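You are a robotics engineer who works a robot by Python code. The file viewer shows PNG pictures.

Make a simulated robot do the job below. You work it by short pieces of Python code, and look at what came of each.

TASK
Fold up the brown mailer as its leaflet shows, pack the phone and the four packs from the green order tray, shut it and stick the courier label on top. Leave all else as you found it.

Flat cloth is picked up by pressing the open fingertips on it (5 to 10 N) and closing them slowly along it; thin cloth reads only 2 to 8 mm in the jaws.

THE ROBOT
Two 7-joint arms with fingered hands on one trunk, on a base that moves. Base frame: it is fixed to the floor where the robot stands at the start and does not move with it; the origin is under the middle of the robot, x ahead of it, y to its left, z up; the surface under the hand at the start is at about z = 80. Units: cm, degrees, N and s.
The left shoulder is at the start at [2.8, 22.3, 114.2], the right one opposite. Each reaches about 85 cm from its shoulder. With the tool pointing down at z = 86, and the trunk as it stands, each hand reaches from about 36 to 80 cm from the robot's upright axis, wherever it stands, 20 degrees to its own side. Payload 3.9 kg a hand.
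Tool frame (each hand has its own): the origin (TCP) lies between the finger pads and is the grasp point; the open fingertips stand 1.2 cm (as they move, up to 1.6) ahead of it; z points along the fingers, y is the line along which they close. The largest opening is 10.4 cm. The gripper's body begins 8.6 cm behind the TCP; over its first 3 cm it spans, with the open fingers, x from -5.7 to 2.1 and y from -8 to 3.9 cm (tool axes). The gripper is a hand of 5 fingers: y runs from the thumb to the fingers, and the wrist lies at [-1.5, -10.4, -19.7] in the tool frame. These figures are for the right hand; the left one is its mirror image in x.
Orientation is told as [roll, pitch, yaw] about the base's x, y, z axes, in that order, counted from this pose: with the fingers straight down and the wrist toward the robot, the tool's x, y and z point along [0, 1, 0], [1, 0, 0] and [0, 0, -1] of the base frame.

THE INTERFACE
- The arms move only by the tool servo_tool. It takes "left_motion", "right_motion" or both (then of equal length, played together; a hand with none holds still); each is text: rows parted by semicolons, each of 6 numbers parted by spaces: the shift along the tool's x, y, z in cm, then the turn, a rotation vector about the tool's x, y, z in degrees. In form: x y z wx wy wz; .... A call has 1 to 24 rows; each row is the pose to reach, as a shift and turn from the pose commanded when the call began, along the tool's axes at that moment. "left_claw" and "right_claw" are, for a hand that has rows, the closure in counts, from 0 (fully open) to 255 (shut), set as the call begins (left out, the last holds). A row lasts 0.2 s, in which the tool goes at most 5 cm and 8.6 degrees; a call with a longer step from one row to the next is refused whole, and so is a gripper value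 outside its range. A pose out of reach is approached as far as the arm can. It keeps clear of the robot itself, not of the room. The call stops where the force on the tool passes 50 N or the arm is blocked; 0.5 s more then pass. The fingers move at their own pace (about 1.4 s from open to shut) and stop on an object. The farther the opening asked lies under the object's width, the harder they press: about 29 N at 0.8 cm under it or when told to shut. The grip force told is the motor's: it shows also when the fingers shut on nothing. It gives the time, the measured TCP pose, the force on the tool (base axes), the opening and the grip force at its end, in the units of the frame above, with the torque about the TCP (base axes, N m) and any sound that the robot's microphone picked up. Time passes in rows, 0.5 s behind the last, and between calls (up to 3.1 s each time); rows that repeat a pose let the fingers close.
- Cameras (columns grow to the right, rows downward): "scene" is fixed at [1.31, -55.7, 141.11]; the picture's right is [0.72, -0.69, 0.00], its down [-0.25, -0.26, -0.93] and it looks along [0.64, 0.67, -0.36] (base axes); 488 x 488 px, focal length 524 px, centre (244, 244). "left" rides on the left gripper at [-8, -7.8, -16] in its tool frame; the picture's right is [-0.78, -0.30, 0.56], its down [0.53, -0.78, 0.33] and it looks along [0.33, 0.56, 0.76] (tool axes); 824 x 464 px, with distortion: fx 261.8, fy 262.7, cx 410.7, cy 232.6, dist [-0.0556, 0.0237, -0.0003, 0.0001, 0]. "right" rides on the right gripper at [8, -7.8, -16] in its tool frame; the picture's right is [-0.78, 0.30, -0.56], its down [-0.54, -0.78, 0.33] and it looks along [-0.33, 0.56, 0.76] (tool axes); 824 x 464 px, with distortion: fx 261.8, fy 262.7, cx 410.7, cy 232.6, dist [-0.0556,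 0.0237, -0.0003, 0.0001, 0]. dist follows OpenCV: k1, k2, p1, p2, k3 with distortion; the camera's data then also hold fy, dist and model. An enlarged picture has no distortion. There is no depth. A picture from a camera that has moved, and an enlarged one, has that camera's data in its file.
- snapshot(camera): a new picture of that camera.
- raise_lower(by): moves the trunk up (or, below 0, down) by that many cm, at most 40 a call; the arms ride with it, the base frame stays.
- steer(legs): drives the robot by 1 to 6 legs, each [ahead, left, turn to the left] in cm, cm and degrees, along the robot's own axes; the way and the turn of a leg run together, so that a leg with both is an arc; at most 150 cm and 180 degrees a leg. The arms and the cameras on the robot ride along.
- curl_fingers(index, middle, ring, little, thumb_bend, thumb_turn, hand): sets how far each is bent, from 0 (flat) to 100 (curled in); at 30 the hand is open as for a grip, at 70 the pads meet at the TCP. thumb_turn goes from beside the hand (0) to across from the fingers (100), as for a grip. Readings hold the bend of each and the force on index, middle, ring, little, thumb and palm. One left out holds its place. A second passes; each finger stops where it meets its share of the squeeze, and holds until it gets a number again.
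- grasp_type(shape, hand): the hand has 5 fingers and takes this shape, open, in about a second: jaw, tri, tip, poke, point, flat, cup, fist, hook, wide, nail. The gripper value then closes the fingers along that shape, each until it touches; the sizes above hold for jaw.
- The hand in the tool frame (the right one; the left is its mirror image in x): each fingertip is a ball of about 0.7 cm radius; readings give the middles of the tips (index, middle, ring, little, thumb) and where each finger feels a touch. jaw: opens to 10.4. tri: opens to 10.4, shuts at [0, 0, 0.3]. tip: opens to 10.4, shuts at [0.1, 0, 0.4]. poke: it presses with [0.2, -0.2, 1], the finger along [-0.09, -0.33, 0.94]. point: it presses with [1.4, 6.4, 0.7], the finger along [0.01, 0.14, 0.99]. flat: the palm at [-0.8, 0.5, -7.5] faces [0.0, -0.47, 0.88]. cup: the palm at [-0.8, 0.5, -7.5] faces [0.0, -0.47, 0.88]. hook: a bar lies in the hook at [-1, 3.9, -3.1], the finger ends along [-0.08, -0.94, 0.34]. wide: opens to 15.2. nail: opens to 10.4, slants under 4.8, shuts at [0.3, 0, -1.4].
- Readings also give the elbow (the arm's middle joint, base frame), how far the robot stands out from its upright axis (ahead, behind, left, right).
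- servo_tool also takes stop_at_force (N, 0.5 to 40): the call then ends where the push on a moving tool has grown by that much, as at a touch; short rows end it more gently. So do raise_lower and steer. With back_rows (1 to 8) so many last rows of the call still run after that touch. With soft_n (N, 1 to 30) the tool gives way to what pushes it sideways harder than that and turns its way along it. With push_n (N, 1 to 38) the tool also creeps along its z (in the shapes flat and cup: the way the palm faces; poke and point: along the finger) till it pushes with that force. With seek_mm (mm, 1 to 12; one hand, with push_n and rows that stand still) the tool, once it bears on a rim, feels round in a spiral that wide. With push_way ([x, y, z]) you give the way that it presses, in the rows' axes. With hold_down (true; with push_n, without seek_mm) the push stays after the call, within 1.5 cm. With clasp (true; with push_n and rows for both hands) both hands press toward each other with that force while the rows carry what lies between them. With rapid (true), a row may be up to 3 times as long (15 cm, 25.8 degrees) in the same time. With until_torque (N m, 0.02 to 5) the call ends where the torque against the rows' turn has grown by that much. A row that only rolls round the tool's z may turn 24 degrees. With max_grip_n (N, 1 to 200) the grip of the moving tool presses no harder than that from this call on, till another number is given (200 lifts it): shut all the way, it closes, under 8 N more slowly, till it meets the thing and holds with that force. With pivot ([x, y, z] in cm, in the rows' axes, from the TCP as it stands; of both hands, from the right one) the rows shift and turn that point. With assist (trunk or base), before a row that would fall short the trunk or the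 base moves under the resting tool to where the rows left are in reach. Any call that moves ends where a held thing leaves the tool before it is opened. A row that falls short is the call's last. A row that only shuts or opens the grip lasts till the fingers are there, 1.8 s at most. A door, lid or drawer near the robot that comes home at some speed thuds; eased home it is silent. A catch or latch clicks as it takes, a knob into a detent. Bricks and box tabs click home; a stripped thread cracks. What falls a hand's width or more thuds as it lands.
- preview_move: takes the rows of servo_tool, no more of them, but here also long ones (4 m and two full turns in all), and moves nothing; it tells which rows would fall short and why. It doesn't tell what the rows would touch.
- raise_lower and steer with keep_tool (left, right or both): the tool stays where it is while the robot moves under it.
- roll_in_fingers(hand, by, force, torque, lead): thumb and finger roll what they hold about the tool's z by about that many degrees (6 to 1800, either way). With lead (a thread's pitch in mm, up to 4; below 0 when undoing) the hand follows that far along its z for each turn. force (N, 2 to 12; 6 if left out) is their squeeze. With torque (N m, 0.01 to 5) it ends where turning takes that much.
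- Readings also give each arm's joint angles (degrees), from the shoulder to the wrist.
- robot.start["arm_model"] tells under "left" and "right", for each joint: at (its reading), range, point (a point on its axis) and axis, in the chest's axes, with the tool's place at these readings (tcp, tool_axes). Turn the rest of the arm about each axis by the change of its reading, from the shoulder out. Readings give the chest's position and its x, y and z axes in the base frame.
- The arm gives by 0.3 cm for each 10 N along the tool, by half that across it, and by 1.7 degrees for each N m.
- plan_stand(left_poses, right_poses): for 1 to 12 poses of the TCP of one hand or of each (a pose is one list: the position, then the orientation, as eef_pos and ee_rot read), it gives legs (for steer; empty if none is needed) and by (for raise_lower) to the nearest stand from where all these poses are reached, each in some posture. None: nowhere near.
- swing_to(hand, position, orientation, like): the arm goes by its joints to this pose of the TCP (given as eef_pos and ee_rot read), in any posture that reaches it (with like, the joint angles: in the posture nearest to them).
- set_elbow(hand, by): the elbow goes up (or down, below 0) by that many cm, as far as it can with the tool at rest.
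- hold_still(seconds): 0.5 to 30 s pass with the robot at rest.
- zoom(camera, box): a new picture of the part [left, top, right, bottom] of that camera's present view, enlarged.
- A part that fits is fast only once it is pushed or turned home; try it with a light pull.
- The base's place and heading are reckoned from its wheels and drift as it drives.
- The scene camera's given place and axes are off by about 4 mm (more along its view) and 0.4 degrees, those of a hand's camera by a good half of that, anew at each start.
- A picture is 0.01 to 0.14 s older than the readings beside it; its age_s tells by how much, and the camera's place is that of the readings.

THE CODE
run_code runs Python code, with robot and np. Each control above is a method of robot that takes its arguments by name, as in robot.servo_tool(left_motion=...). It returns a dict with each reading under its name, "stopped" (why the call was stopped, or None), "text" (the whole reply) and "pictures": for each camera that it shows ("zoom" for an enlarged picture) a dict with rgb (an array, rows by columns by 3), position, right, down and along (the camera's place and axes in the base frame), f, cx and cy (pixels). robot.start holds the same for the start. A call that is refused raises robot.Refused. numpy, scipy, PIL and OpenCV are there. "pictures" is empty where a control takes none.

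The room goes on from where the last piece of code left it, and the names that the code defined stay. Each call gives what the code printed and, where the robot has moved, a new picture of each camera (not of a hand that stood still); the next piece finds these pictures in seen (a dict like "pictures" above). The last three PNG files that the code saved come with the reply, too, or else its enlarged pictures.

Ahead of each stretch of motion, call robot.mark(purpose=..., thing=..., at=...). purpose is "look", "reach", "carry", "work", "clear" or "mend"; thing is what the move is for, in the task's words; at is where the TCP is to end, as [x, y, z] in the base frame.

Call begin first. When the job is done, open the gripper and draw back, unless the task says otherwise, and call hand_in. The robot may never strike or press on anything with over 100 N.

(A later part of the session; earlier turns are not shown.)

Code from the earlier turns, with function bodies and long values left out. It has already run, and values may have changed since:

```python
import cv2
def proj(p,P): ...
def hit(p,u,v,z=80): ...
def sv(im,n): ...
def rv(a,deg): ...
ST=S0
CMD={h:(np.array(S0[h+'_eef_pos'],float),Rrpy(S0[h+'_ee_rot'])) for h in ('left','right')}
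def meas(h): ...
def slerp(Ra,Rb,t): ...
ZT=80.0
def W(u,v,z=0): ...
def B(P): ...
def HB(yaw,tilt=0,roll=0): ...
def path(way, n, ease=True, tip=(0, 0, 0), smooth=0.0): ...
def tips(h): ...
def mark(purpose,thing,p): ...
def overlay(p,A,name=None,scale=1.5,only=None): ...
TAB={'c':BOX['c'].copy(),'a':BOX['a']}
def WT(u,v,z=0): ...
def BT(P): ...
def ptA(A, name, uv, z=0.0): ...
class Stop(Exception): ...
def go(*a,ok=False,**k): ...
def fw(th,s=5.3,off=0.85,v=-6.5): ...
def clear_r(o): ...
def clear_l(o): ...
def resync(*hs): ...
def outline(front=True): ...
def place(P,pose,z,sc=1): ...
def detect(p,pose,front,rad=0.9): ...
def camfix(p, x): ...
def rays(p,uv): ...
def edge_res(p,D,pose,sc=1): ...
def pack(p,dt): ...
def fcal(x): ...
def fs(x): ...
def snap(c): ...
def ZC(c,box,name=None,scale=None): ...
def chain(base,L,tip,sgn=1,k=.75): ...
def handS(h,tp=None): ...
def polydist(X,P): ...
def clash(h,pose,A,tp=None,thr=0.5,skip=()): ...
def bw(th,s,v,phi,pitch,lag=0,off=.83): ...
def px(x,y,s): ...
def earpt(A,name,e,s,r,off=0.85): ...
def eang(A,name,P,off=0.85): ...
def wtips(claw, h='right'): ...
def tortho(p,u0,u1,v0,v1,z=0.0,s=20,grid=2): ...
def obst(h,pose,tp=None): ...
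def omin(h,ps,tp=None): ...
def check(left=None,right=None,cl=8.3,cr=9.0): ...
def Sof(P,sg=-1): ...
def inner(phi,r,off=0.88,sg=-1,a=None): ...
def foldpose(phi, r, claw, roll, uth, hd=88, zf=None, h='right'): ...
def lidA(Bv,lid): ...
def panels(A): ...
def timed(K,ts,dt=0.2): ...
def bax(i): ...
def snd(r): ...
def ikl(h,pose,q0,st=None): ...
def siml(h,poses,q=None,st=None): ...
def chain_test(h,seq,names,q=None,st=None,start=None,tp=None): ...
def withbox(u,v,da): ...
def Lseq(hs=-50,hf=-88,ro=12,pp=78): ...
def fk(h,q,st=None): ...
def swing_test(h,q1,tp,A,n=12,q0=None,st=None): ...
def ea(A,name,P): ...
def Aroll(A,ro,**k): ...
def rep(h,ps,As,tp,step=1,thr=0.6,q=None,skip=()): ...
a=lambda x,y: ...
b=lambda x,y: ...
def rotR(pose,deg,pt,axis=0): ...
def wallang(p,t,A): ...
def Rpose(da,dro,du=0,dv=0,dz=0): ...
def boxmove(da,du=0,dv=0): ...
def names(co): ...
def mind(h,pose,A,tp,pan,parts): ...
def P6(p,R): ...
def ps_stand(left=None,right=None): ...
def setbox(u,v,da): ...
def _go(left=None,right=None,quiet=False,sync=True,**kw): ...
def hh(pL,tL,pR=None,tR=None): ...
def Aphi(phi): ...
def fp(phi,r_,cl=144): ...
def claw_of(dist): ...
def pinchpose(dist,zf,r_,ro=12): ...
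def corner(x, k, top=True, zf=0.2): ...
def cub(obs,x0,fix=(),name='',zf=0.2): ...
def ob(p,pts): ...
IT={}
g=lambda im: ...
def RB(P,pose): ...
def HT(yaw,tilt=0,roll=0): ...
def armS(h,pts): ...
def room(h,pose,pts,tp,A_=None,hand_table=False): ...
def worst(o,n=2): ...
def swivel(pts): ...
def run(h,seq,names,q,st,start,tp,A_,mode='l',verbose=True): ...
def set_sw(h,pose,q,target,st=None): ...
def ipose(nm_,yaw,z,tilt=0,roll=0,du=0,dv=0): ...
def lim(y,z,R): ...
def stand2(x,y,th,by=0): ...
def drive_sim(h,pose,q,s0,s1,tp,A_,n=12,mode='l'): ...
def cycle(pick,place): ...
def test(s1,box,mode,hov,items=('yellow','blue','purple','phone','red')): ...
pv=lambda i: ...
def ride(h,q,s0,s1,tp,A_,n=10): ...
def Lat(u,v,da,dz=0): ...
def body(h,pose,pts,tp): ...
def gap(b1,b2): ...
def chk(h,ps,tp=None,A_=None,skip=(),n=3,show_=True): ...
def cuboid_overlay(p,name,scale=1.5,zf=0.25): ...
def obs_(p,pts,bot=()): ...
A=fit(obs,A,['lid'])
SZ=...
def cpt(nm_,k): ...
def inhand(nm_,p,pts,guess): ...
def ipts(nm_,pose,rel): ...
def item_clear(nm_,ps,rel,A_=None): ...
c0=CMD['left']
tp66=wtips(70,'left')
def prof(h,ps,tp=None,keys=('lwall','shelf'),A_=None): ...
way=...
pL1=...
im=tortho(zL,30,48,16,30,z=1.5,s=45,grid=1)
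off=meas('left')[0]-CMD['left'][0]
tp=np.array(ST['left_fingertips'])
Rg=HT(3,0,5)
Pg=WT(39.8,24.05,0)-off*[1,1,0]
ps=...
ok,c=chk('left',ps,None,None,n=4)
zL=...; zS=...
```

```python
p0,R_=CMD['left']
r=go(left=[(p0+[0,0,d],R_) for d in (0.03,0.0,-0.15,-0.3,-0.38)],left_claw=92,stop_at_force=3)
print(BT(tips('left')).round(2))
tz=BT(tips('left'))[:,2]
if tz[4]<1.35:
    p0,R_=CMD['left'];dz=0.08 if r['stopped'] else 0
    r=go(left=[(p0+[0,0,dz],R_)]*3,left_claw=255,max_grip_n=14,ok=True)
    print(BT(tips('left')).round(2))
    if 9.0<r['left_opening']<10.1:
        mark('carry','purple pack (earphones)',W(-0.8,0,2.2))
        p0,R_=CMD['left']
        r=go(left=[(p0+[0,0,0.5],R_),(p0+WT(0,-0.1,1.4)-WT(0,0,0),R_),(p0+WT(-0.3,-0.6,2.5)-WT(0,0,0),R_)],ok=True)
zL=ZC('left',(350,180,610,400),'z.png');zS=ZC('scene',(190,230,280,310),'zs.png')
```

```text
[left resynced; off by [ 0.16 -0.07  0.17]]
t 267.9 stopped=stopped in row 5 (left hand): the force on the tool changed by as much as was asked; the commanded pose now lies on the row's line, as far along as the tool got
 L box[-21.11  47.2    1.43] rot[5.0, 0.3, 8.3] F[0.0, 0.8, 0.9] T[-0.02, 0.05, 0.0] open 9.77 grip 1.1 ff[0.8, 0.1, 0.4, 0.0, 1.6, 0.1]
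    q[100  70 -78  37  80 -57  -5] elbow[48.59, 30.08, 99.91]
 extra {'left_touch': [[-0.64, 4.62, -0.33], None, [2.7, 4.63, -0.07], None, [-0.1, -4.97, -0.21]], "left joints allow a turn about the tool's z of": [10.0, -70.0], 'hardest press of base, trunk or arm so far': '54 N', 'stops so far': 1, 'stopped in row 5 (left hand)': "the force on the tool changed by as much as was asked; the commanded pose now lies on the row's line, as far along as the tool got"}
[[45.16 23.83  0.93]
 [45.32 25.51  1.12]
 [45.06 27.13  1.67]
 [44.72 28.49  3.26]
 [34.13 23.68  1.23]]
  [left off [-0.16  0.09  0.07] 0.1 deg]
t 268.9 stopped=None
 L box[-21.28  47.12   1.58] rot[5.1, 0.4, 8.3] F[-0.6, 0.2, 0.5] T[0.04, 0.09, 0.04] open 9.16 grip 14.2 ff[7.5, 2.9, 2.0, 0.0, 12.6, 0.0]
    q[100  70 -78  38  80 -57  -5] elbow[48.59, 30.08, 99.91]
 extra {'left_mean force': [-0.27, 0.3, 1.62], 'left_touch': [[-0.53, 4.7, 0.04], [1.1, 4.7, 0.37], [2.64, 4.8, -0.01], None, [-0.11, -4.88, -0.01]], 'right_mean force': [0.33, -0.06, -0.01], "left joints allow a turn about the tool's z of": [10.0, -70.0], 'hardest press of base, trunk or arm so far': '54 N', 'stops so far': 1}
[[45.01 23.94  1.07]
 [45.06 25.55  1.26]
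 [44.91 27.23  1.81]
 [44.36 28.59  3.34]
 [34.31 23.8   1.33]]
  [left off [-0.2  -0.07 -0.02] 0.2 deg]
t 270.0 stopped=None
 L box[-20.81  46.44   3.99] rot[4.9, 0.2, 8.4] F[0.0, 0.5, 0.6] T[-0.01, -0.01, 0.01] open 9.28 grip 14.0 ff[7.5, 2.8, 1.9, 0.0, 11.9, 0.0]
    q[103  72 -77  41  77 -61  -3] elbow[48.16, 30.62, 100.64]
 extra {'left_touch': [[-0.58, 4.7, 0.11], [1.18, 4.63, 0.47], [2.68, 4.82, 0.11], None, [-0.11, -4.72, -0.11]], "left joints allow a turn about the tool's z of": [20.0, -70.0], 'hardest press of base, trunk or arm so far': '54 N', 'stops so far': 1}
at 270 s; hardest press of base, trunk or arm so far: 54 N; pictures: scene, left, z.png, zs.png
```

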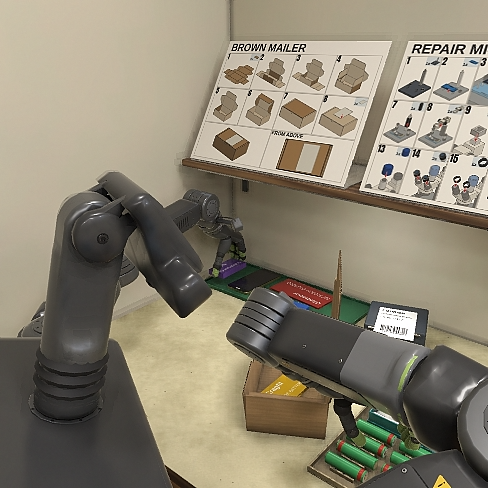

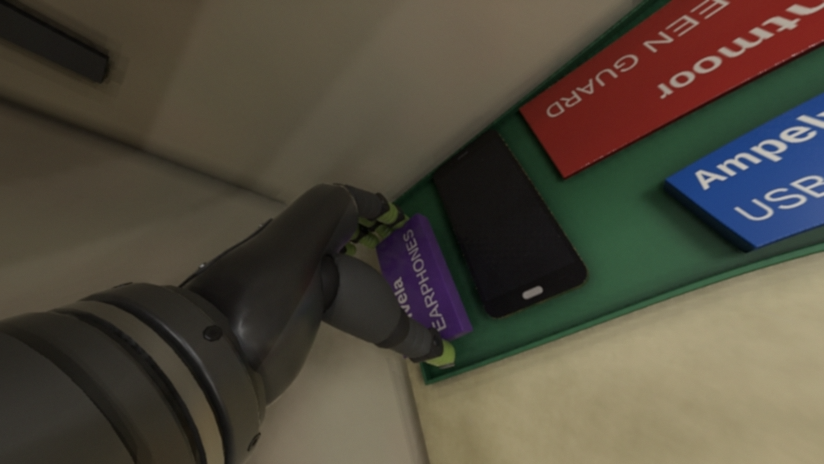

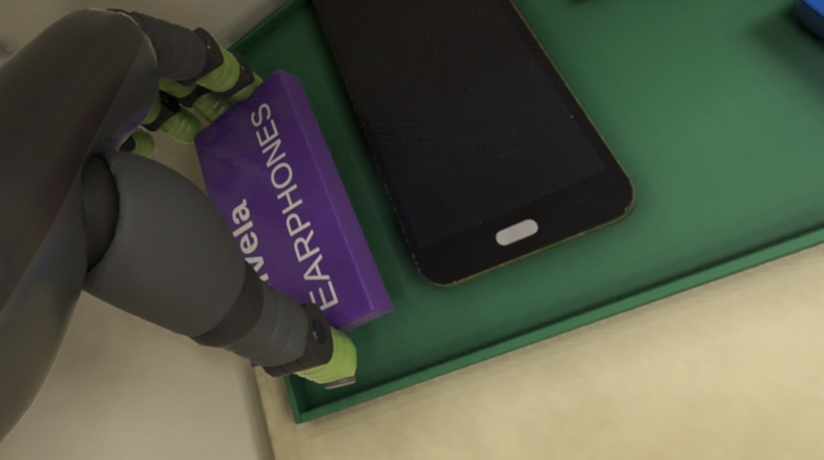

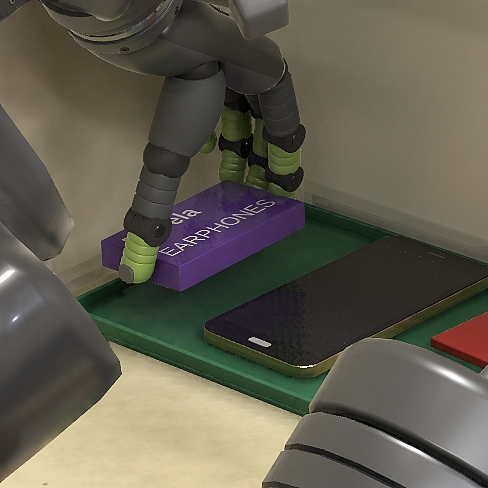

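```python
Rt=rv([0,0,1],TAB['a'])
relP=inhand('purple',zL,[('FL',(194,141)),('FR',(279,70)),('NR',(366,311)),('nr',(393,311)),('fr',(299,79)),('NL',(253,366))],(WT(39.3,23.7,3.3),Rt))
print(relP[0].round(2),BT(ipts('purple',meas('left'),relP)).round(2))
# where yellow lies
Y=[B(hit(pL1,a(*uv),ZT+1.0)) if False else None for uv in [(0,0)]]
print(a(637,408))
```

```text
purple centre [39.5  23.78  3.25] rot [-3.9  0.1  1.4] res [0.12 0.04 0.1  0.1  0.04 0.06]
[0.3  0.09 0.77] [[44.21 26.51  3.67]
 [44.34 21.37  4.01]
 [34.79 21.14  4.09]
 [34.66 26.27  3.75]
 [44.2  26.43  2.4 ]
 [44.33 21.29  2.75]
 [34.78 21.05  2.82]
 [34.65 26.19  2.48]]
(424.5, 271.8333333333333)
at 270 s; hardest press of base, trunk or arm so far: 54 N; pictures: none, as the robot has not moved
```

```python
Yc=np.array([B(hit(pL1,*a(*uv),ZT+1.0)) for uv in [(637,408),(707,369),(763,502),(675,532)]]);print(Yc.round(2),Yc.mean(0))
c0=CMD['left']
for yw,ro,u_ in ((62,0,-0.6),(62,4,-0.6),(66,4,-0.8),(72,6,-0.8),(75,8,-0.8)):
    Rp=HB(yw,0,0)@rv([0,1,0],0)
    Rp=HB(yw,0,ro)
    way=[c0,(WT(32,10,6.0),HT(22,0,5)),(WT(21.5,-5.0,10.6),HT(20,0,2)),(W(-1.8,2.5,10.6),HB(yw+8,0,ro*.5)),(W(u_,0,8.4),Rp),(W(u_,0,3.6),Rp)]
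    ps=path(way,22,smooth=0.5)
    print(yw,ro,chk('left',ps+[(W(u_,0,2.3),Rp)],None,A,n=5));print(item_clear('purple',ps,relP))
    print(B(ipts('purple',(W(u_,0,2.3),Rp),relP))[4:].round(1).tolist())
```

```text
[[-1.3   5.63  1.  ]
 [ 3.84  2.9   1.  ]
 [-0.52 -4.76  1.  ]
 [-5.48 -1.85  1.  ]] [-0.86616255  0.47749478  1.        ]
  chk left l [115  61 -99 134  59 -95 102] e0.0 sw 94 el [ 52  26 103] shelf/wrist 1.7 dR/cam 1.8 lid/cam 2.0 tuck/cam 2.1 SL/index 2.1
  chk left m [ 101   61  -82  134   56 -102   98] e0.0 sw 86 el [53 26 99] shelf/wrist 1.7 dR/cam 1.8 lid/cam 2.0 tuck/cam 2.1 SL/index 2.1
62 0 (np.True_, np.float64(1.7191787836109222))
F 1.0 IL 1.4 SL 1.5 B 2.5
[[-0.6, 5.6, 0.5], [3.8, 3.0, 1.3], [-0.9, -5.2, 1.3], [-5.3, -2.7, 0.5]]
  chk left l [ 119   57 -103  133   61  -97  102] e0.0 sw 97 el [ 53  25 105] dR/cam 0.7 lid/cam 1.3 tuck/cam 1.3 shelf/wrist 1.7 SL/index 2.1
  chk left m [ 102   58  -83  133   57 -106   97] e0.0 sw 87 el [ 54  25 100] dR/cam 0.7 lid/cam 1.3 tuck/cam 1.3 shelf/wrist 1.7 SL/index 2.1
62 4 (np.True_, np.float64(0.7182365274360487))
F 1.0 IL 1.5 SL 1.6 B 2.6
[[-0.7, 5.6, 0.7], [3.8, 3.1, 1.1], [-1.0, -5.2, 1.2], [-5.4, -2.7, 0.7]]
  chk left l [ 123   56 -107  132   63  -97  107] e0.0 sw 100 el [ 53  24 106] dR/cam 0.1 lid/cam 0.6 tuck/cam 0.6 shelf/wrist 1.7 SL/index 2.1
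  chk left m [ 102   57  -83  132   57 -108  101] e0.0 sw 87 el [ 54  24 100] dR/cam 0.1 lid/cam 0.6 tuck/cam 0.6 shelf/wrist 1.7 SL/index 2.1
66 4 (np.True_, np.float64(0.10261288192252138))
F 1.0 IL 1.5 SL 1.6 B 3.0
[[-1.3, 5.6, 0.7], [3.3, 3.4, 1.1], [-0.8, -5.2, 1.2], [-5.4, -3.0, 0.7]]
  chk left l [ 129   50 -114  130   68  -98  114] e0.0 sw 106 el [ 54  22 109] dR/cam -1.6 lid/cam -1.0 tuck/cam -0.9 shelf/wrist 1.7 SL/index 2.1
  chk left m [ 110   53  -93  130   62 -109  109] e0.0 sw 92 el [ 55  23 102] dR/cam -1.6 lid/cam -1.0 tuck/cam -0.9 shelf/wrist 1.7 SL/index 2.1
72 6 (np.True_, np.float64(-1.6355148563778883))
F 1.3 SL 1.5 IL 1.6 B 3.4
[[-1.9, 5.5, 0.8], [2.9, 3.8, 1.0], [-0.3, -5.2, 1.1], [-5.1, -3.4, 0.8]]
  chk left l [ 132   47 -118  128   72  -98  117] e0.0 sw 109 el [ 54  20 110] dR/cam -2.3 tuck/cam -1.9 lid/cam -1.5 shelf/wrist 1.7 SL/index 2.1
  chk left m [ 114   51  -98  128   65 -110  112] e0.0 sw 95 el [ 55  21 104] dR/cam -2.3 tuck/cam -1.9 lid/cam -1.5 shelf/wrist 1.7 SL/index 2.1
75 8 (np.True_, np.float64(-2.308442433877695))
F 1.4 SL 1.5 IL 1.7 B 3.7
[[-2.3, 5.5, 0.9], [2.7, 4.0, 0.9], [-0.1, -5.1, 1.0], [-5.0, -3.7, 0.9]]
at 270 s; hardest press of base, trunk or arm so far: 54 N; pictures: scene
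```

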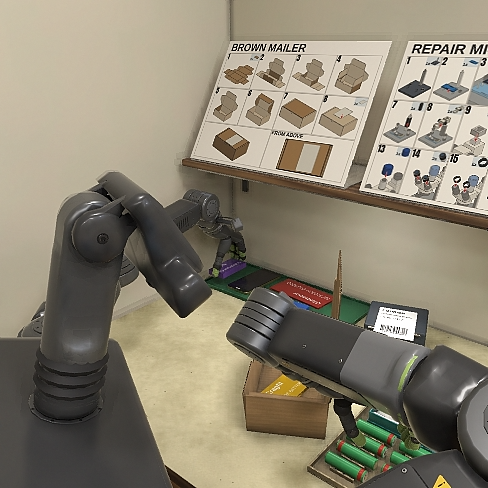

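```python
yw,ro,u_=58,5,-0.55
Rp=HB(yw,0,ro)
way=[c0,(WT(32,10,6.0),HT(22,0,5)),(WT(21.5,-5.0,10.8),HT(20,0,2)),(W(-1.6,2.5,10.6),HB(yw+8,0,ro*.5)),(W(u_,0.3,8.4),Rp),(W(u_,0.3,3.6),Rp)]
ps=path(way,23,smooth=0.5)
ok,c=chk('left',ps+[(W(u_,0.3,2.4),Rp)],None,A,n=5);print(item_clear('purple',ps,relP))
print(B(ipts('purple',(W(u_,0.3,2.4),Rp),relP))[4:].round(1).tolist())
if ok and c>1.0:
    r=go(left=ps)
    p0,R_=CMD['left']
    r=go(left=[(p0+[0,0,-d],R_) for d in (0.5,0.8,1.0,1.2,1.35,1.45)],stop_at_force=2.5)
    pL=snap('left');im=overlay(pL,A,None,1.5)
    P=ipts('purple',meas('left'),relP);print(B(P).round(2));uv=proj(pL,P[:4]);cv2.polylines(im,[np.round((uv+.5)*1.5-.5).astype(np.int32)],True,(255,0,255),1,cv2.LINE_AA);sv(im,'l.png')
```

```text
chk left l [ 117   59 -100  133   60  -96   96] e0.0 sw 95 el [ 53  25 104] dR/cam 1.2 shelf/wrist 1.7 lid/cam 1.8 tuck/cam 1.9 SL/thumb 2.1
  chk left m [ 102   59  -83  133   56 -103   92] e0.0 sw 87 el [ 53  25 100] dR/cam 1.2 shelf/wrist 1.7 lid/cam 1.8 tuck/cam 1.9 SL/thumb 2.1
F 0.9 SL 1.5 IL 1.6 B 2.3
[[-0.3, 5.9, 0.8], [4.0, 3.1, 1.2], [-1.3, -4.9, 1.2], [-5.6, -2.0, 0.9]]
  [left off [-0.34  0.15 -0.11] 0.1 deg]
t 275.1 stopped=None
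 L box[-0.87  0.11  3.49] rot[5.1, -0.1, 4.2] F[-0.2, -0.5, -0.8] T[0.0, -0.01, 0.01] open 9.24 grip 14.3 ff[7.6, 2.5, 1.5, 0.0, 11.4, 0.0]
    q[ 106   59  -85  134   59 -104   93] elbow[52.95, 25.22, 101.14]
 extra {'left_touch': [[-0.6, 4.61, 0.12], [1.11, 4.55, 0.44], [2.6, 4.74, -0.03], None, [-0.11, -4.93, -0.11]], "left joints allow a turn about the tool's z of": [250.0, -80.0], 'hardest press of base, trunk or arm so far': '54 N', 'stops so far': 1}
  [left resynced; off by [-0.35 -0.05  0.19]]
t 276.9 stopped=stopped in row 6 (left hand): the force on the tool changed by as much as was asked; the commanded pose now lies on the row's line, as far along as the tool got
 L box[-0.71 -0.02  2.34] rot[5.1, 0.0, 4.2] F[1.1, 0.2, 1.6] T[0.01, 0.06, 0.0] open 9.23 grip 14.4 ff[8.0, 2.6, 1.5, 0.1, 11.5, 0.0]
    q[ 105   59  -87  134   57 -102   94] elbow[52.98, 25.19, 100.84]
 extra {'left_touch': [[-0.61, 4.6, 0.06], [1.12, 4.75, 0.36], [2.58, 4.71, -0.06], None, [-0.08, -4.93, -0.16]], "left joints allow a turn about the tool's z of": [250.0, -80.0], 'hardest press of base, trunk or arm so far': '54 N', 'stops so far': 1, 'stopped in row 6 (left hand)': "the force on the tool changed by as much as was asked; the commanded pose now lies on the row's line, as far along as the tool got"}
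[[-0.49  5.67  2.04]
 [ 3.78  2.81  2.37]
 [-1.53 -5.12  2.42]
 [-5.8  -2.27  2.09]
 [-0.43  5.62  0.78]
 [ 3.85  2.76  1.1 ]
 [-1.46 -5.17  1.15]
 [-5.74 -2.32  0.82]]
at 277 s; hardest press of base, trunk or arm so far: 54 N; pictures: scene, left, l.png
```

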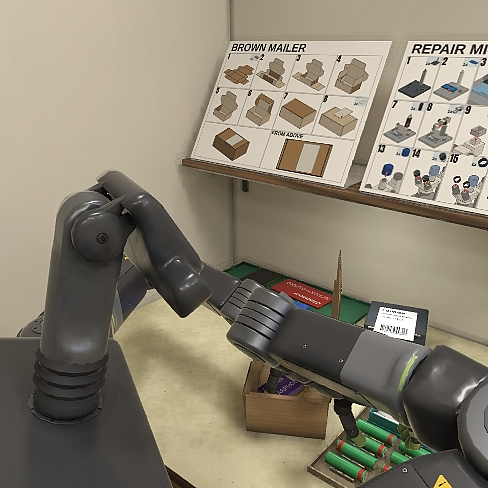

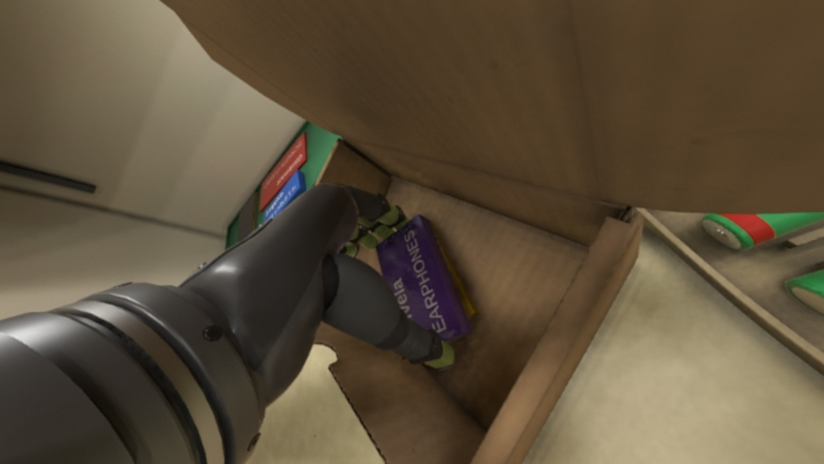

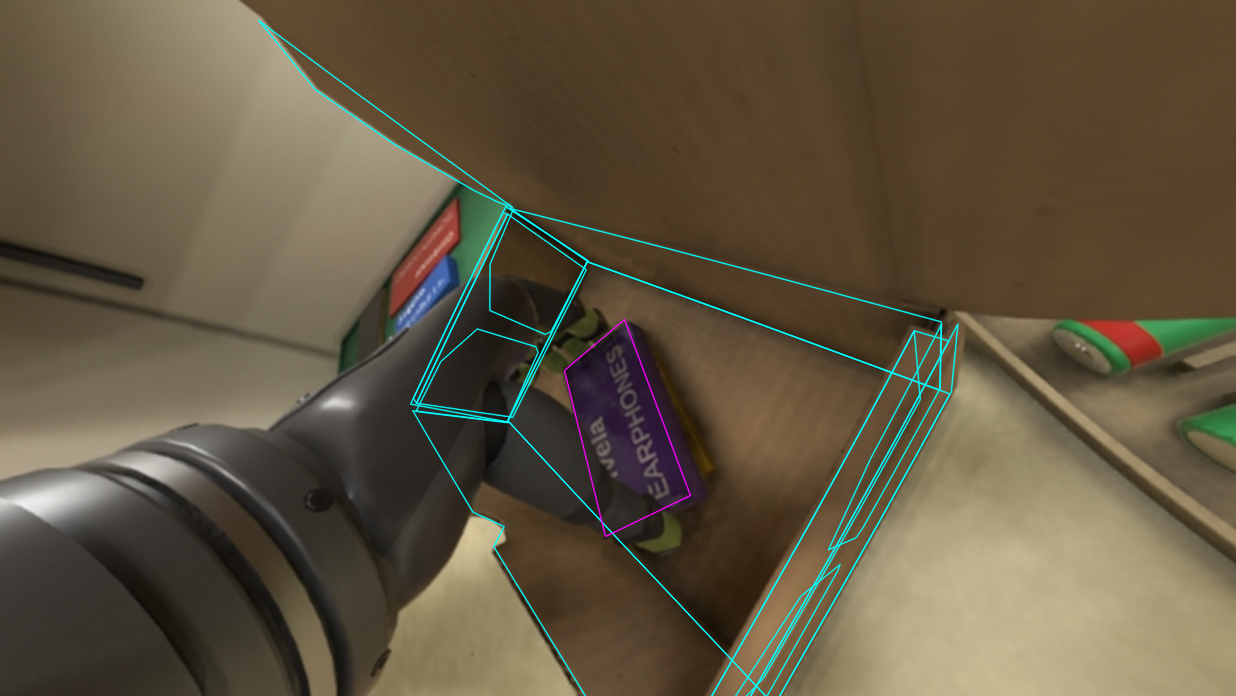

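```python
c0=CMD['left'];c1=(c0[0]+W(0.4,0.1,0.05)-W(0,0,0),c0[1])
tp50=wtips(50,'left');print(tp50)
for yw,ti,ro in ((90,0,0),(80,0,0),(85,0,-5),(85,-5,0),(85,5,0)):
    Rg=HT(yw,ti,ro);Pg=WT(36.5,1.9,3.4)
    way=[c1,(W(-0.6,0.2,8.2),c0[1]),(W(-1.8,2.5,9.8),HB(70)),(WT(20,-5.0,9.6),HT(30)),(WT(30,1.0,6.0),HT(65,ti*.7,ro*.7)),(Pg,Rg)]
    ps=path(way,22,smooth=0.5)
    print(yw,ti,ro,chk('left',ps+[(WT(36.5,1.9,1.3),Rg)],tp66,A,n=5))
    print(BT(WT(36.5,1.9,1.3)+tp50@Rg.T).round(2).tolist())
```

```text
[[-0.60795181  6.86614458 -0.43951807]
 [ 1.11192771  6.86216867 -0.2639759 ]
 [ 2.8039759   6.95421687 -0.68385542]
 [ 4.36361446  6.44349398 -2.56795181]
 [-0.01590361 -6.92240964 -0.50771084]]
  chk left l [ 113   40 -116   40   76  -99  114] e0.0 sw 111 el [ 57  16 104] SL/thumb 0.8 IL/thumb 1.0 shelf/wrist 1.2 F/thumb 1.3 IL/middle 1.5
  chk left m [ 103   41  -87   40   53 -106  110] e0.0 sw 87 el [ 57  16 100] SL/thumb 0.8 IL/thumb 1.0 shelf/wrist 1.2 F/thumb 1.3 IL/middle 1.5
90 0 0 (np.True_, np.float64(0.8092273286804381))
[[37.11, 8.77, 1.74], [35.39, 8.76, 1.56], [33.7, 8.85, 1.98], [32.14, 8.34, 3.87], [36.52, -5.02, 1.81]]
  chk left l [ 115   45 -114   50   71  -96  110] e0.0 sw 108 el [ 57  18 104] SL/thumb 0.8 IL/thumb 1.1 shelf/wrist 1.3 F/thumb 1.3 SL/middle 1.5
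  chk left m [ 103   46  -87   50   53 -104  106] e0.0 sw 88 el [ 57  19 100] SL/thumb 0.8 IL/thumb 1.1 shelf/wrist 1.3 F/thumb 1.3 SL/middle 1.5
80 0 0 (np.True_, np.float64(0.7987622118626383))
[[38.29, 8.56, 1.74], [36.6, 8.85, 1.56], [34.95, 9.24, 1.98], [33.32, 9.0, 3.87], [35.31, -4.92, 1.81]]
  chk left l [ 114   47 -111   54   68  -97  119] e0.0 sw 105 el [ 56  19 104] IL/thumb 1.0 SL/thumb 1.1 F/thumb 1.3 IL/middle 1.5 dR/cam 1.6
  chk left m [ 102   48  -87   54   52 -104  114] e0.0 sw 87 el [ 56  20 100] IL/thumb 1.0 SL/thumb 1.1 F/thumb 1.3 IL/middle 1.5 dR/cam 1.6
85 0 -5 (np.True_, np.float64(1.0209498487799264))
[[37.66, 8.69, 1.79], [35.97, 8.83, 1.47], [34.26, 9.08, 1.74], [32.51, 8.72, 3.48], [35.87, -4.99, 1.81]]
  chk left l [ 113   44 -110   45   75  -97  110] e0.0 sw 105 el [ 57  18 104] shelf/wrist 0.5 IL/thumb 1.1 SL/thumb 1.1 F/thumb 1.4 IL/middle 1.5
  chk left m [ 104   45  -86   45   57 -104  107] e0.0 sw 86 el [ 57  18 100] shelf/wrist 0.5 IL/thumb 1.1 SL/thumb 1.1 F/thumb 1.4 IL/middle 1.5
85 -5 0 (np.True_, np.float64(0.45055429189275387))
[[37.71, 8.7, 1.14], [35.99, 8.83, 0.96], [34.32, 9.11, 1.38], [32.73, 8.9, 3.3], [35.92, -4.93, 2.41]]
  chk left l [ 114   40 -118   46   72  -98  114] e0.0 sw 112 el [ 57  16 104] IL/thumb 1.0 SL/thumb 1.0 F/thumb 1.3 IL/middle 1.5 dR/cam 1.6
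  chk left m [ 103   42  -89   46   50 -106  109] e0.0 sw 89 el [ 57  17 100] IL/thumb 1.0 SL/thumb 1.0 F/thumb 1.3 IL/middle 1.5 dR/cam 1.6
85 5 0 (np.True_, np.float64(0.9856580462175979))
[[37.7, 8.62, 2.34], [35.99, 8.78, 2.16], [34.31, 8.99, 2.59], [32.69, 8.45, 4.42], [35.91, -5.02, 1.2]]
at 277 s; hardest press of base, trunk or arm so far: 54 N; pictures: scene
```

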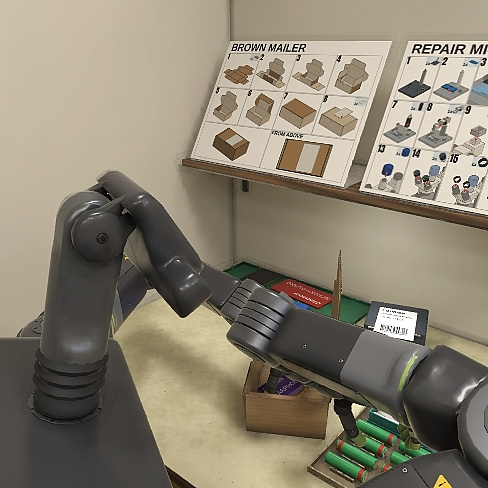

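```python
Rg=HT(90,0,-3);Pg=WT(36.5,1.9,3.0)
way=[c1,(W(-0.4,0.3,8.4),HB(58,0,3)),(W(-1.6,3.0,10.0),HB(70)),(WT(20,-5.0,9.6),HT(30)),(WT(30,1.0,5.4),HT(65,0,-2)),(Pg,Rg)]
ps=path(way,23,smooth=0.5)
ok,c=chk('left',[c1]+ps,wtips(75,'left'),A,n=5)
if ok and c>0.7:
    r=go(left=[((c0[0]+c1[0])/2,c0[1]),c1],ok=True,quiet=True)
    mark('clear','purple pack (earphones)',W(-0.4,0.3,8.4))
    k=5
    r=go(left=[c1,c1]+ps[:k],left_claw=75)
    pL1=snap('left');overlay(pL1,A,'l1.png',1.5)
    mark('reach','blue pack',Pg)
    r=go(left=ps[k:],left_claw=48)
    pL=snap('left');cuboid_overlay(pL,'l.png');print(BT(tips('left')).round(2))
```

```text
chk left l [ 115   42 -112   46   72 -100  117] e0.0 sw 107 el [ 57  17 105] IL/thumb 0.9 SL/thumb 0.9 dR/cam 1.0 F/thumb 1.1 IL/middle 1.5
  chk left m [ 105   44  -87   46   53 -107  113] e0.0 sw 87 el [ 57  18 101] IL/thumb 0.9 SL/thumb 0.9 dR/cam 1.0 F/thumb 1.1 IL/middle 1.5
  [left off [-0.19  0.27  0.  ] 0.2 deg]
t 281.0 stopped=None
 L box[-1.46  1.94  9.37] rot[1.0, -0.1, 11.4] F[0.0, -0.9, -0.2] T[0.01, -0.03, -0.01] open 10.37 grip 0.1 ff[0.0, 0.0, 0.0, 0.0, 0.0, 0.1]
    q[ 111   61  -79  130   67 -108   93] elbow[52.08, 26.31, 103.21]
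 extra {"left joints allow a turn about the tool's z of": [250.0, -100.0], 'hardest press of base, trunk or arm so far': '54 N', 'stops so far': 1}
  [left off [ 0.14 -0.04  0.14] 0.4 deg]
t 285.8 stopped=None
 L box[-3.77 32.93  3.14] rot[-3.2, 0.3, 95.0] F[0.6, -0.3, 0.8] T[0.0, 0.0, 0.04] open 11.83 grip 0.0 ff[0.0, 0.0, 0.1, 0.0, 0.1, 0.0]
    q[ 105   44  -86   47   52 -108  113] elbow[56.86, 17.82, 101.0]
 extra {"left joints allow a turn about the tool's z of": [170.0, -10.0], 'hardest press of base, trunk or arm so far': '54 N', 'stops so far': 1}
[[37.26  8.47  3.2 ]
 [35.61  8.76  3.2 ]
 [33.92  8.83  3.47]
 [32.23  8.39  5.4 ]
 [36.63 -5.06  3.46]]
at 286 s; hardest press of base, trunk or arm so far: 54 N; pictures: scene, left, l1.png, l.png
```

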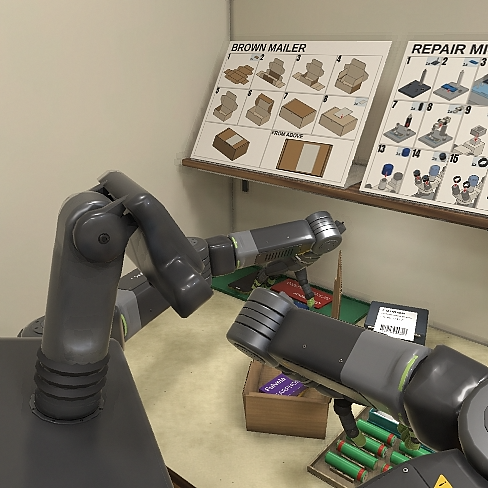

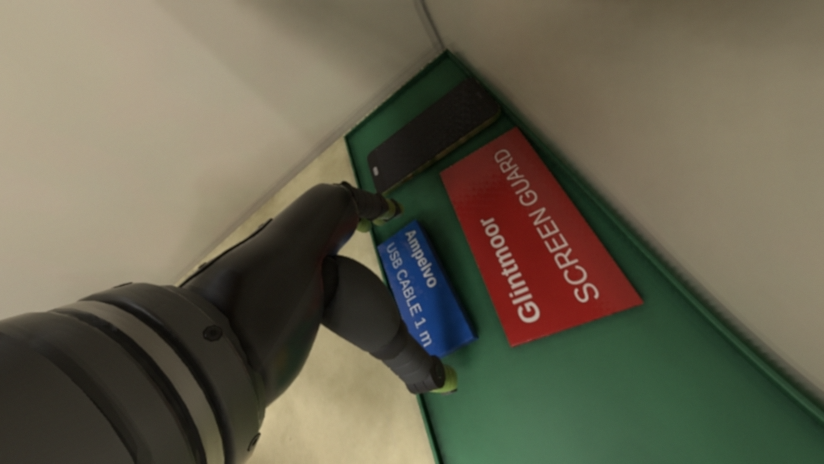

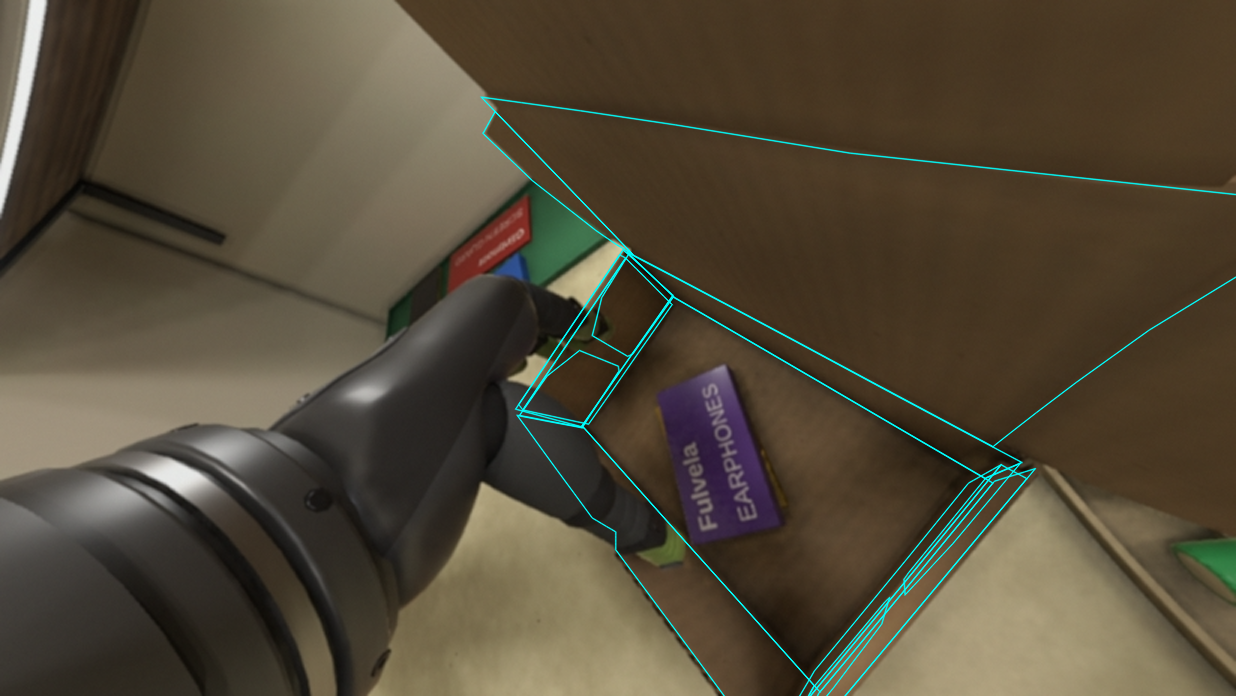

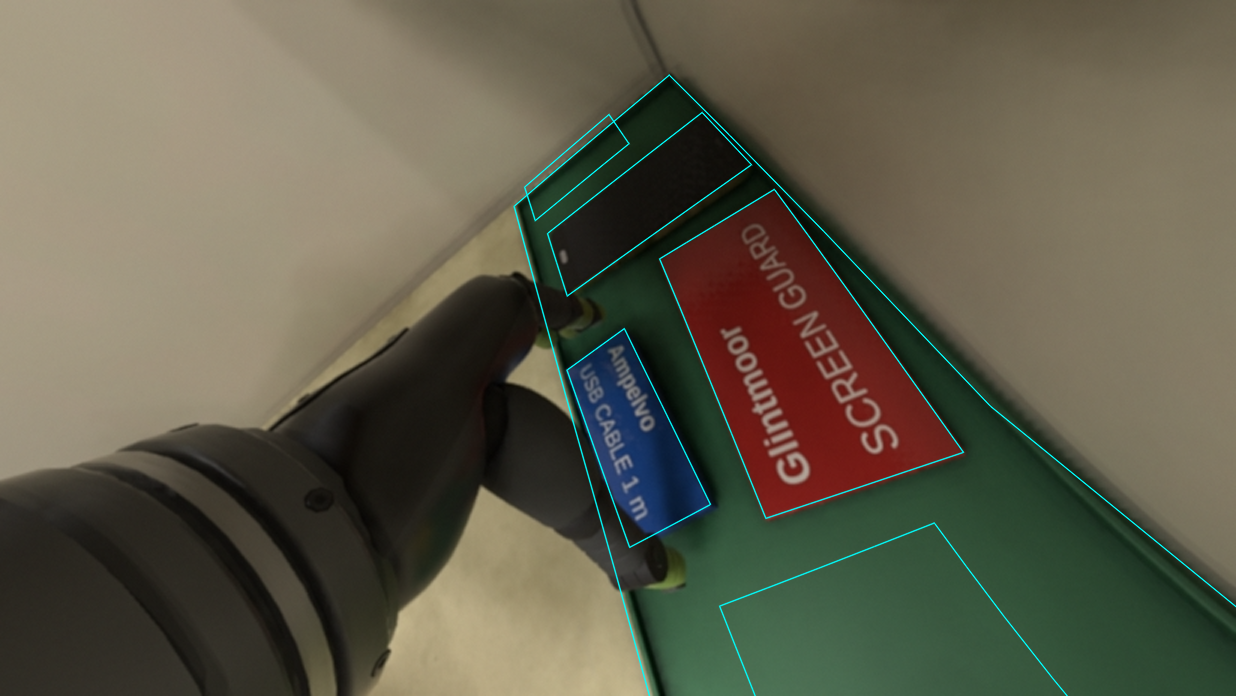

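```python
IT.pop('yellow',None);IT.pop('purple',None)
Pc=np.array([B(hit(pL1,*a(*uv),ZT+2.25)) for uv in [(657,393),(722,365),(780,527),(695,544)]]);print(Pc.round(2),Pc.mean(0))
p0,R_=CMD['left'];Rg=HT(91,0,-3)
Pg=WT(36.35,1.95,0)
ps=[((p0+Pg+[0,0,1.8])/2,Rg)]+[(Pg+[0,0,z],Rg) for z in (1.8,1.45,1.25)]
ok,c=chk('left',ps,None,None,n=3)
if ok:
    mark('reach','blue pack',Pg+[0,0,1.25])
    r=go(left=ps,stop_at_force=3);print(BT(tips('left')).round(2))
    if BT(tips('left'))[:2,2].max()<1.5:
        r=go(left=[CMD['left']]*3,left_claw=255,max_grip_n=14,ok=True);print(BT(tips('left')).round(2))
        if 10.2<r['left_opening']<11.5:
            mark('carry','blue pack (USB cable)',W(-0.5,0,3.3))
            p0,R_=CMD['left']
            r=go(left=[(p0+[0,0,0.5],R_),(p0+[0,0,1.4],R_),(p0+WT(-0.4,0,2.4)-WT(0,0,0),R_)],ok=True)
zL=ZC('left',(330,190,600,410),'z.png')
```

```text
[[-0.04  5.39  2.25]
 [ 4.    2.66  2.25]
 [-1.28 -5.43  2.25]
 [-5.32 -2.59  2.25]] [-0.66209018  0.0075628   2.25      ]
  chk left l [ 107   44  -96   47   60 -104  117] e0.0 sw 94 el [ 57  18 101] shelf/wrist 3.8 bwall/cam 4.4 printer/wrist 9.7
  chk left m [ 102   44  -86   47   52 -107  115] e0.0 sw 86 el [ 57  18 100] shelf/wrist 3.8 bwall/cam 4.4 printer/wrist 9.7
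  [left off [0.05 0.06 0.13] 0.4 deg]
t 287.2 stopped=None
 L box[-4.02 32.81  1.38] rot[-3.1, 0.3, 96.0] F[0.1, -0.5, -0.1] T[-0.02, 0.0, 0.0] open 11.83 grip 0.1 ff[0.0, 0.0, 0.1, 0.1, 0.0, 0.0]
    q[ 103   45  -85   47   52 -107  115] elbow[56.77, 18.03, 100.06]
 extra {"left joints allow a turn about the tool's z of": [170.0, -10.0], 'hardest press of base, trunk or arm so far': '54 N', 'stops so far': 1}
[[36.83  8.59  1.38]
 [35.27  8.89  1.44]
 [33.57  8.93  1.72]
 [31.9   8.47  3.65]
 [36.52 -4.9   1.7 ]]
  [left off [0.07 0.13 0.31] 0.4 deg]
t 288.6 stopped=None
 L box[-4.06 32.87  1.56] rot[-3.1, -0.1, 95.9] F[0.2, 2.0, 2.6] T[0.2, 0.08, -0.05] open 10.98 grip 0.0 ff[0.6, 2.8, 0.7, 0.1, 1.0, 0.1]
    q[ 103   44  -85   47   52 -107  114] elbow[56.68, 17.79, 100.11]
 extra {'left_mean force': [0.14, 0.47, 1.38], 'left_touch': [[-0.59, 4.84, -0.1], [1.55, 6.02, 1.14], [2.83, 4.84, 0.0], None, [0.04, -6.05, -0.15]], 'right_mean force': [-0.05, 0.11, -0.08], "left joints allow a turn about the tool's z of": [170.0, -10.0], 'hardest press of base, trunk or arm so far': '54 N', 'stops so far': 1}
[[36.99  7.83  1.32]
 [35.32  7.89  1.1 ]
 [33.61  7.45  1.38]
 [32.02  7.17  2.95]
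 [36.52 -4.74  1.8 ]]
  [left off [ 0.08 -0.03  0.16] 0.4 deg]
t 289.9 stopped=None
 L box[-4.13 32.44  3.81] rot[-3.0, 0.4, 96.1] F[0.0, -0.8, 0.5] T[0.0, 0.02, 0.0] open 8.35 grip 0.1 ff[0.0, 0.0, 0.0, 0.1, 0.0, 0.1]
    q[ 105   45  -84   49   52 -110  114] elbow[56.67, 18.27, 101.04]
 extra {"left joints allow a turn about the tool's z of": [170.0, -20.0], 'hardest press of base, trunk or arm so far': '54 N', 'stops so far': 1}
at 290 s; hardest press of base, trunk or arm so far: 54 N; pictures: scene, left, z.png
```

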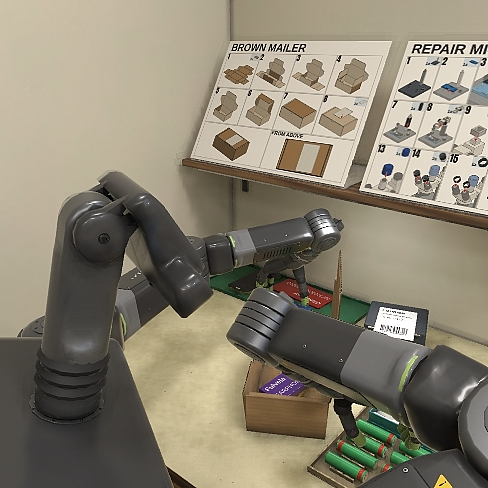

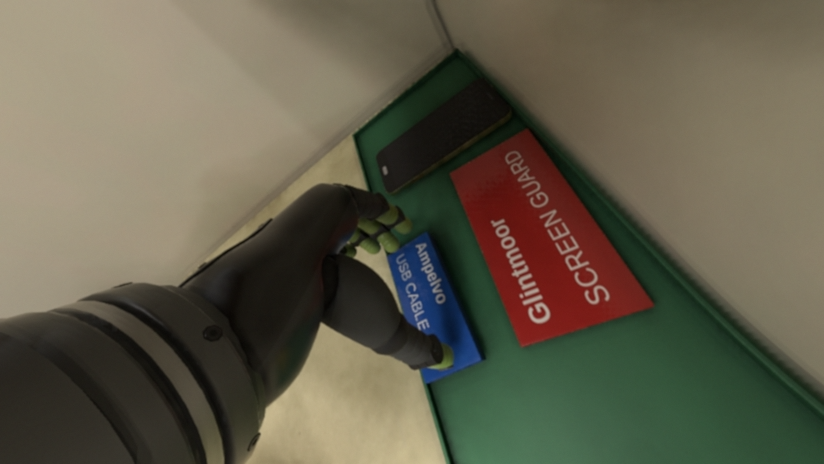

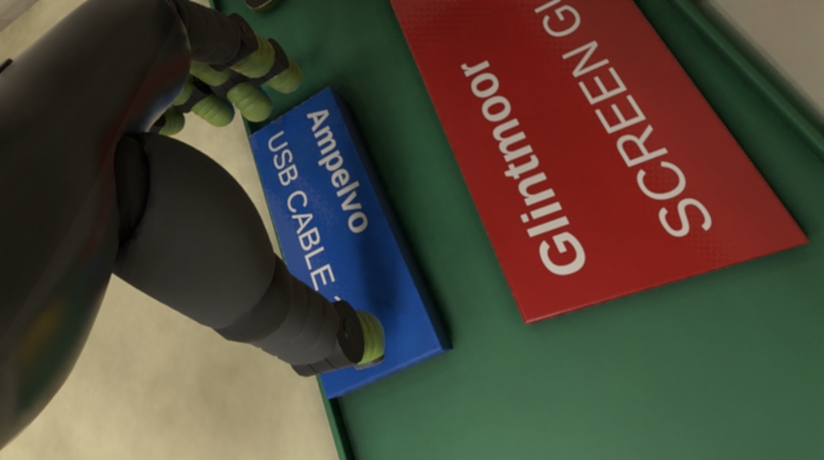

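```python
Cs={k:BT(hit(zL,*uv,ZT+1.38)) for k,uv in dict(NL=(252,134),FL=(331,87),FR=(446,349),NR=(328,399)).items()}
for k,v in Cs.items(): print(k,v.round(2))
print(np.mean(list(Cs.values()),0),np.linalg.norm(Cs['NL']-Cs['NR']),np.linalg.norm(Cs['FL']-Cs['FR']),np.linalg.norm(Cs['FL']-Cs['NL']))
print(BT(hit(zL,453,349,ZT+0.28)),BT(hit(zL,338,92,ZT+0.28)))
print(ST['left_opening'],ST['left_fingertips'],ST['left_bend'])
Rc={k:BT(hit(zL,*uv,ZT+0.58)) for k,uv in dict(NR=(527,322),FR=(807,241)).items()};print(Rc)
```

```text
NL [33.18  6.3   1.38]
FL [37.57  6.23  1.38]
FR [37.78 -4.67  1.38]
NR [33.13 -4.75  1.38]
[35.4168207  0.7794436  1.38     ] 11.04807191772239 10.907626064873925 4.382875484791336
[37.68673118 -4.67118954  0.28      ] [37.4453084   6.51718221  0.28      ]
8.35 [[-0.61, 4.38, 0.63], [1.1, 4.5, 0.47], [2.9, 4.97, 0.09], [4.31, 4.92, -1.47], [0.02, -4.78, 0.29]] [39.0, 41.0, 37.0, 39.0, 37.0, 99.0]
{'NR': array([40.3750161 , -4.75693726,  0.58      ]), 'FR': array([48.03125626, -5.41791326,  0.58      ])}
at 290 s; hardest press of base, trunk or arm so far: 54 N; pictures: none, as the robot has not moved
```

```python
IT['blue']=type(IT['blue'])([35.4,0.78,0.5,4.5,10.9,1.38]) if not isinstance(IT['blue'],np.ndarray) else np.array([35.4,0.78,0.5,4.5,10.9,1.38])
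p0,R_=CMD['left'];Rg=HT(90,2,0);Pg=WT(36.3,0.85,0)
ps=[((p0*2+Pg+[0,0,3.2])/3,slerp(R_,Rg,.4)),(Pg+[0,0,3.2],Rg),(Pg+[0,0,2.7],Rg)]
ps2=[(Pg+[0,0,z],Rg) for z in (2.0,1.5,1.2,1.05)]
ok,c=chk('left',ps+ps2,None,None,n=3)
if ok:
    mark('mend','blue pack (USB cable)',Pg+[0,0,1.1])
    r=go(left=ps,left_claw=52);print(BT(tips('left')).round(2))
    t=BT(tips('left'))
    if t[0,1]-0.7>6.4 and t[4,1]+0.77<-4.8:
        r=go(left=ps2,stop_at_force=3);print(BT(tips('left')).round(2))
zL=ZC('left',(330,190,600,410),'z.png')
```

```text
chk left l [ 109   40 -105   42   66 -103  115] e0.0 sw 102 el [ 58  15 102] shelf/wrist 2.8 bwall/cam 3.8 printer/wrist 8.2
  chk left m [ 102   40  -86   42   51 -108  112] e0.0 sw 87 el [ 58  16 100] shelf/wrist 2.8 bwall/cam 3.8 printer/wrist 8.2
  [left off [0.23 0.12 0.08] 0.3 deg]
t 293.6 stopped=None
 L box[-3.04 32.38  2.78] rot[-0.2, -1.9, 95.1] F[0.9, 0.3, -0.5] T[0.03, 0.02, -0.03] open 12.97 grip 0.1 ff[0.1, 0.1, 0.0, 0.0, 0.0, 0.0]
    q[ 104   40  -86   41   50 -110  110] elbow[57.31, 15.31, 100.78]
 extra {"left joints allow a turn about the tool's z of": [160.0, -10.0], 'hardest press of base, trunk or arm so far': '54 N', 'stops so far': 1}
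[[37.01  7.59  3.23]
 [35.45  7.64  3.13]
 [33.78  7.71  3.49]
 [32.25  7.04  5.17]
 [36.65 -5.99  2.97]]
  [left off [ 0.02  0.09 -0.05] 0.2 deg]
t 295.0 stopped=None
 L box[-3.14 32.2   1.  ] rot[-0.1, -1.9, 95.1] F[0.6, 0.1, 0.4] T[0.01, -0.02, 0.0] open 12.02 grip 0.1 ff[0.1, 0.1, 0.0, 0.0, 0.0, 0.0]
    q[ 102   40  -85   42   50 -108  111] elbow[57.34, 15.52, 99.96]
 extra {"left joints allow a turn about the tool's z of": [170.0, -10.0], 'hardest press of base, trunk or arm so far': '54 N', 'stops so far': 1}
[[36.8   7.58  1.45]
 [35.2   7.74  1.32]
 [33.57  7.7   1.72]
 [31.99  7.36  3.73]
 [36.29 -5.94  1.11]]
at 295 s; hardest press of base, trunk or arm so far: 54 N; pictures: scene, left, z.png
```

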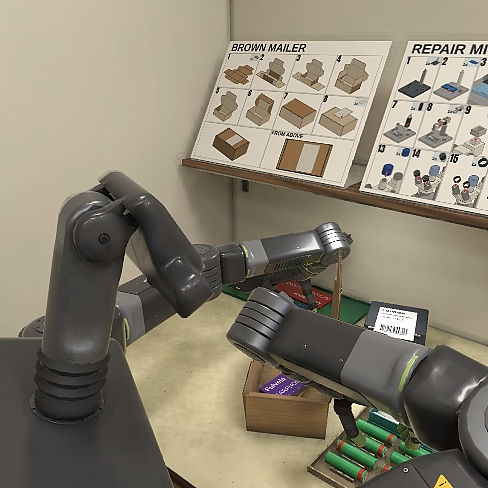

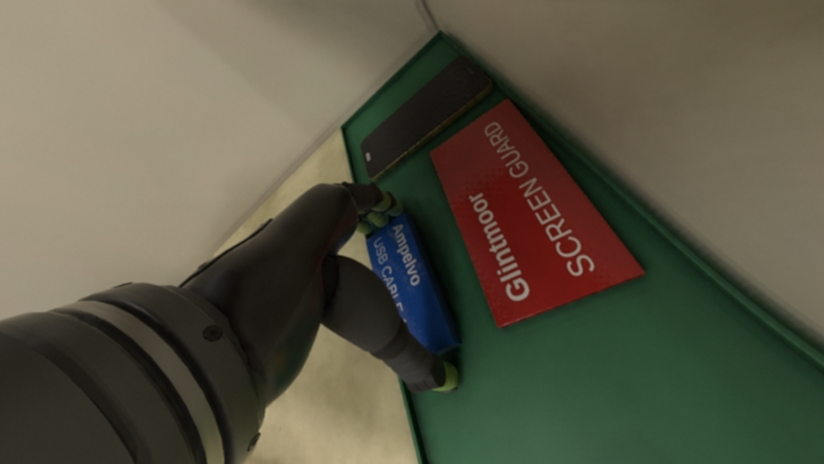

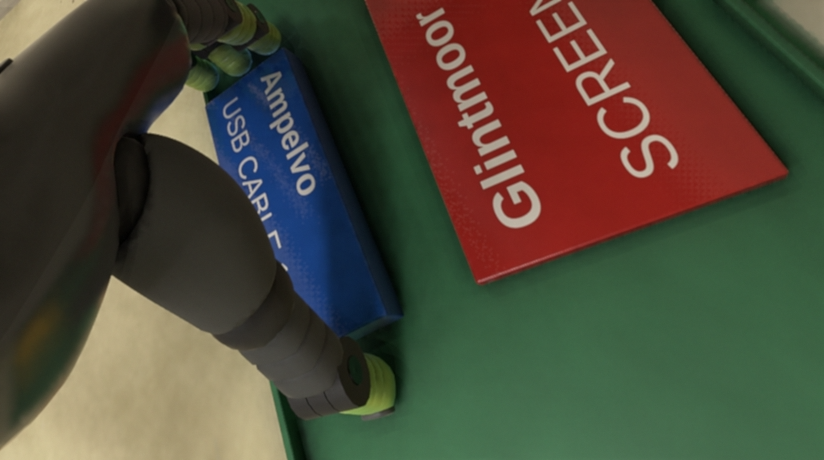

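```python
p0,R_=CMD['left'];R2=HT(90,1.3,0)
r=go(left=[(p0+[0,0,0.08],slerp(R_,R2,.5))]+[(p0+[0,0,0.16],R2)]*5,left_claw=255,max_grip_n=15,ok=True);print(BT(tips('left')).round(2))
if 10.2<r['left_opening']<11.5 and r['left_grip_force']>10:
    mark('carry','blue pack (USB cable)',W(-0.5,0,3.3))
    p0,R_=CMD['left']
    r=go(left=[(p0+WT(0.08,0,0.5)-WT(0,0,0),R_),(p0+WT(0.1,0,1.5)-WT(0,0,0),R_),(p0+WT(-0.4,0,2.5)-WT(0,0,0),R_)],ok=True)
zL=ZC('left',(330,190,600,410),'z.png')
```

```text
[left off [-0.    0.06  0.23] 0.3 deg]
t 296.5 stopped=None
 L box[-3.13 32.16  1.44] rot[-0.1, -1.1, 95.1] F[0.0, -1.4, 2.2] T[-0.1, -0.07, -0.02] open 10.53 grip 14.5 ff[8.9, 3.4, 2.4, 0.0, 15.2, 0.1]
    q[ 103   41  -85   42   51 -108  111] elbow[57.57, 15.62, 99.84]
 extra {'left_mean force': [-0.12, -0.1, 1.21], 'left_touch': [[-0.57, 5.32, -0.11], [1.15, 5.39, 0.31], [2.78, 5.35, -0.11], None, [-0.01, -5.54, -0.28]], 'right_mean force': [0.15, -0.07, 0.09], "left joints allow a turn about the tool's z of": [170.0, -10.0], 'hardest press of base, trunk or arm so far': '54 N', 'stops so far': 1}
[[36.94  6.89  1.31]
 [35.2   6.81  1.25]
 [33.58  6.85  1.52]
 [32.04  6.33  3.32]
 [36.29 -5.16  1.23]]
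  [left off [0.04 0.15 0.09] 0.2 deg]
t 297.5 stopped=None
 L box[-3.38 31.9   3.8 ] rot[-0.1, -1.2, 95.1] F[0.1, -0.2, -0.9] T[-0.04, -0.01, 0.0] open 10.53 grip 15.2 ff[8.2, 4.0, 2.5, 0.0, 14.6, 0.0]
    q[ 106   42  -87   44   52 -111  111] elbow[57.12, 16.48, 101.68]
 extra {'left_touch': [[-0.52, 5.45, -0.05], [1.08, 5.39, 0.28], [2.82, 5.4, 0.05], None, [-0.08, -5.51, -0.2]], "left joints allow a turn about the tool's z of": [170.0, -10.0], 'hardest press of base, trunk or arm so far': '54 N', 'stops so far': 1}
at 298 s; hardest press of base, trunk or arm so far: 54 N; pictures: scene, left, z.png
```

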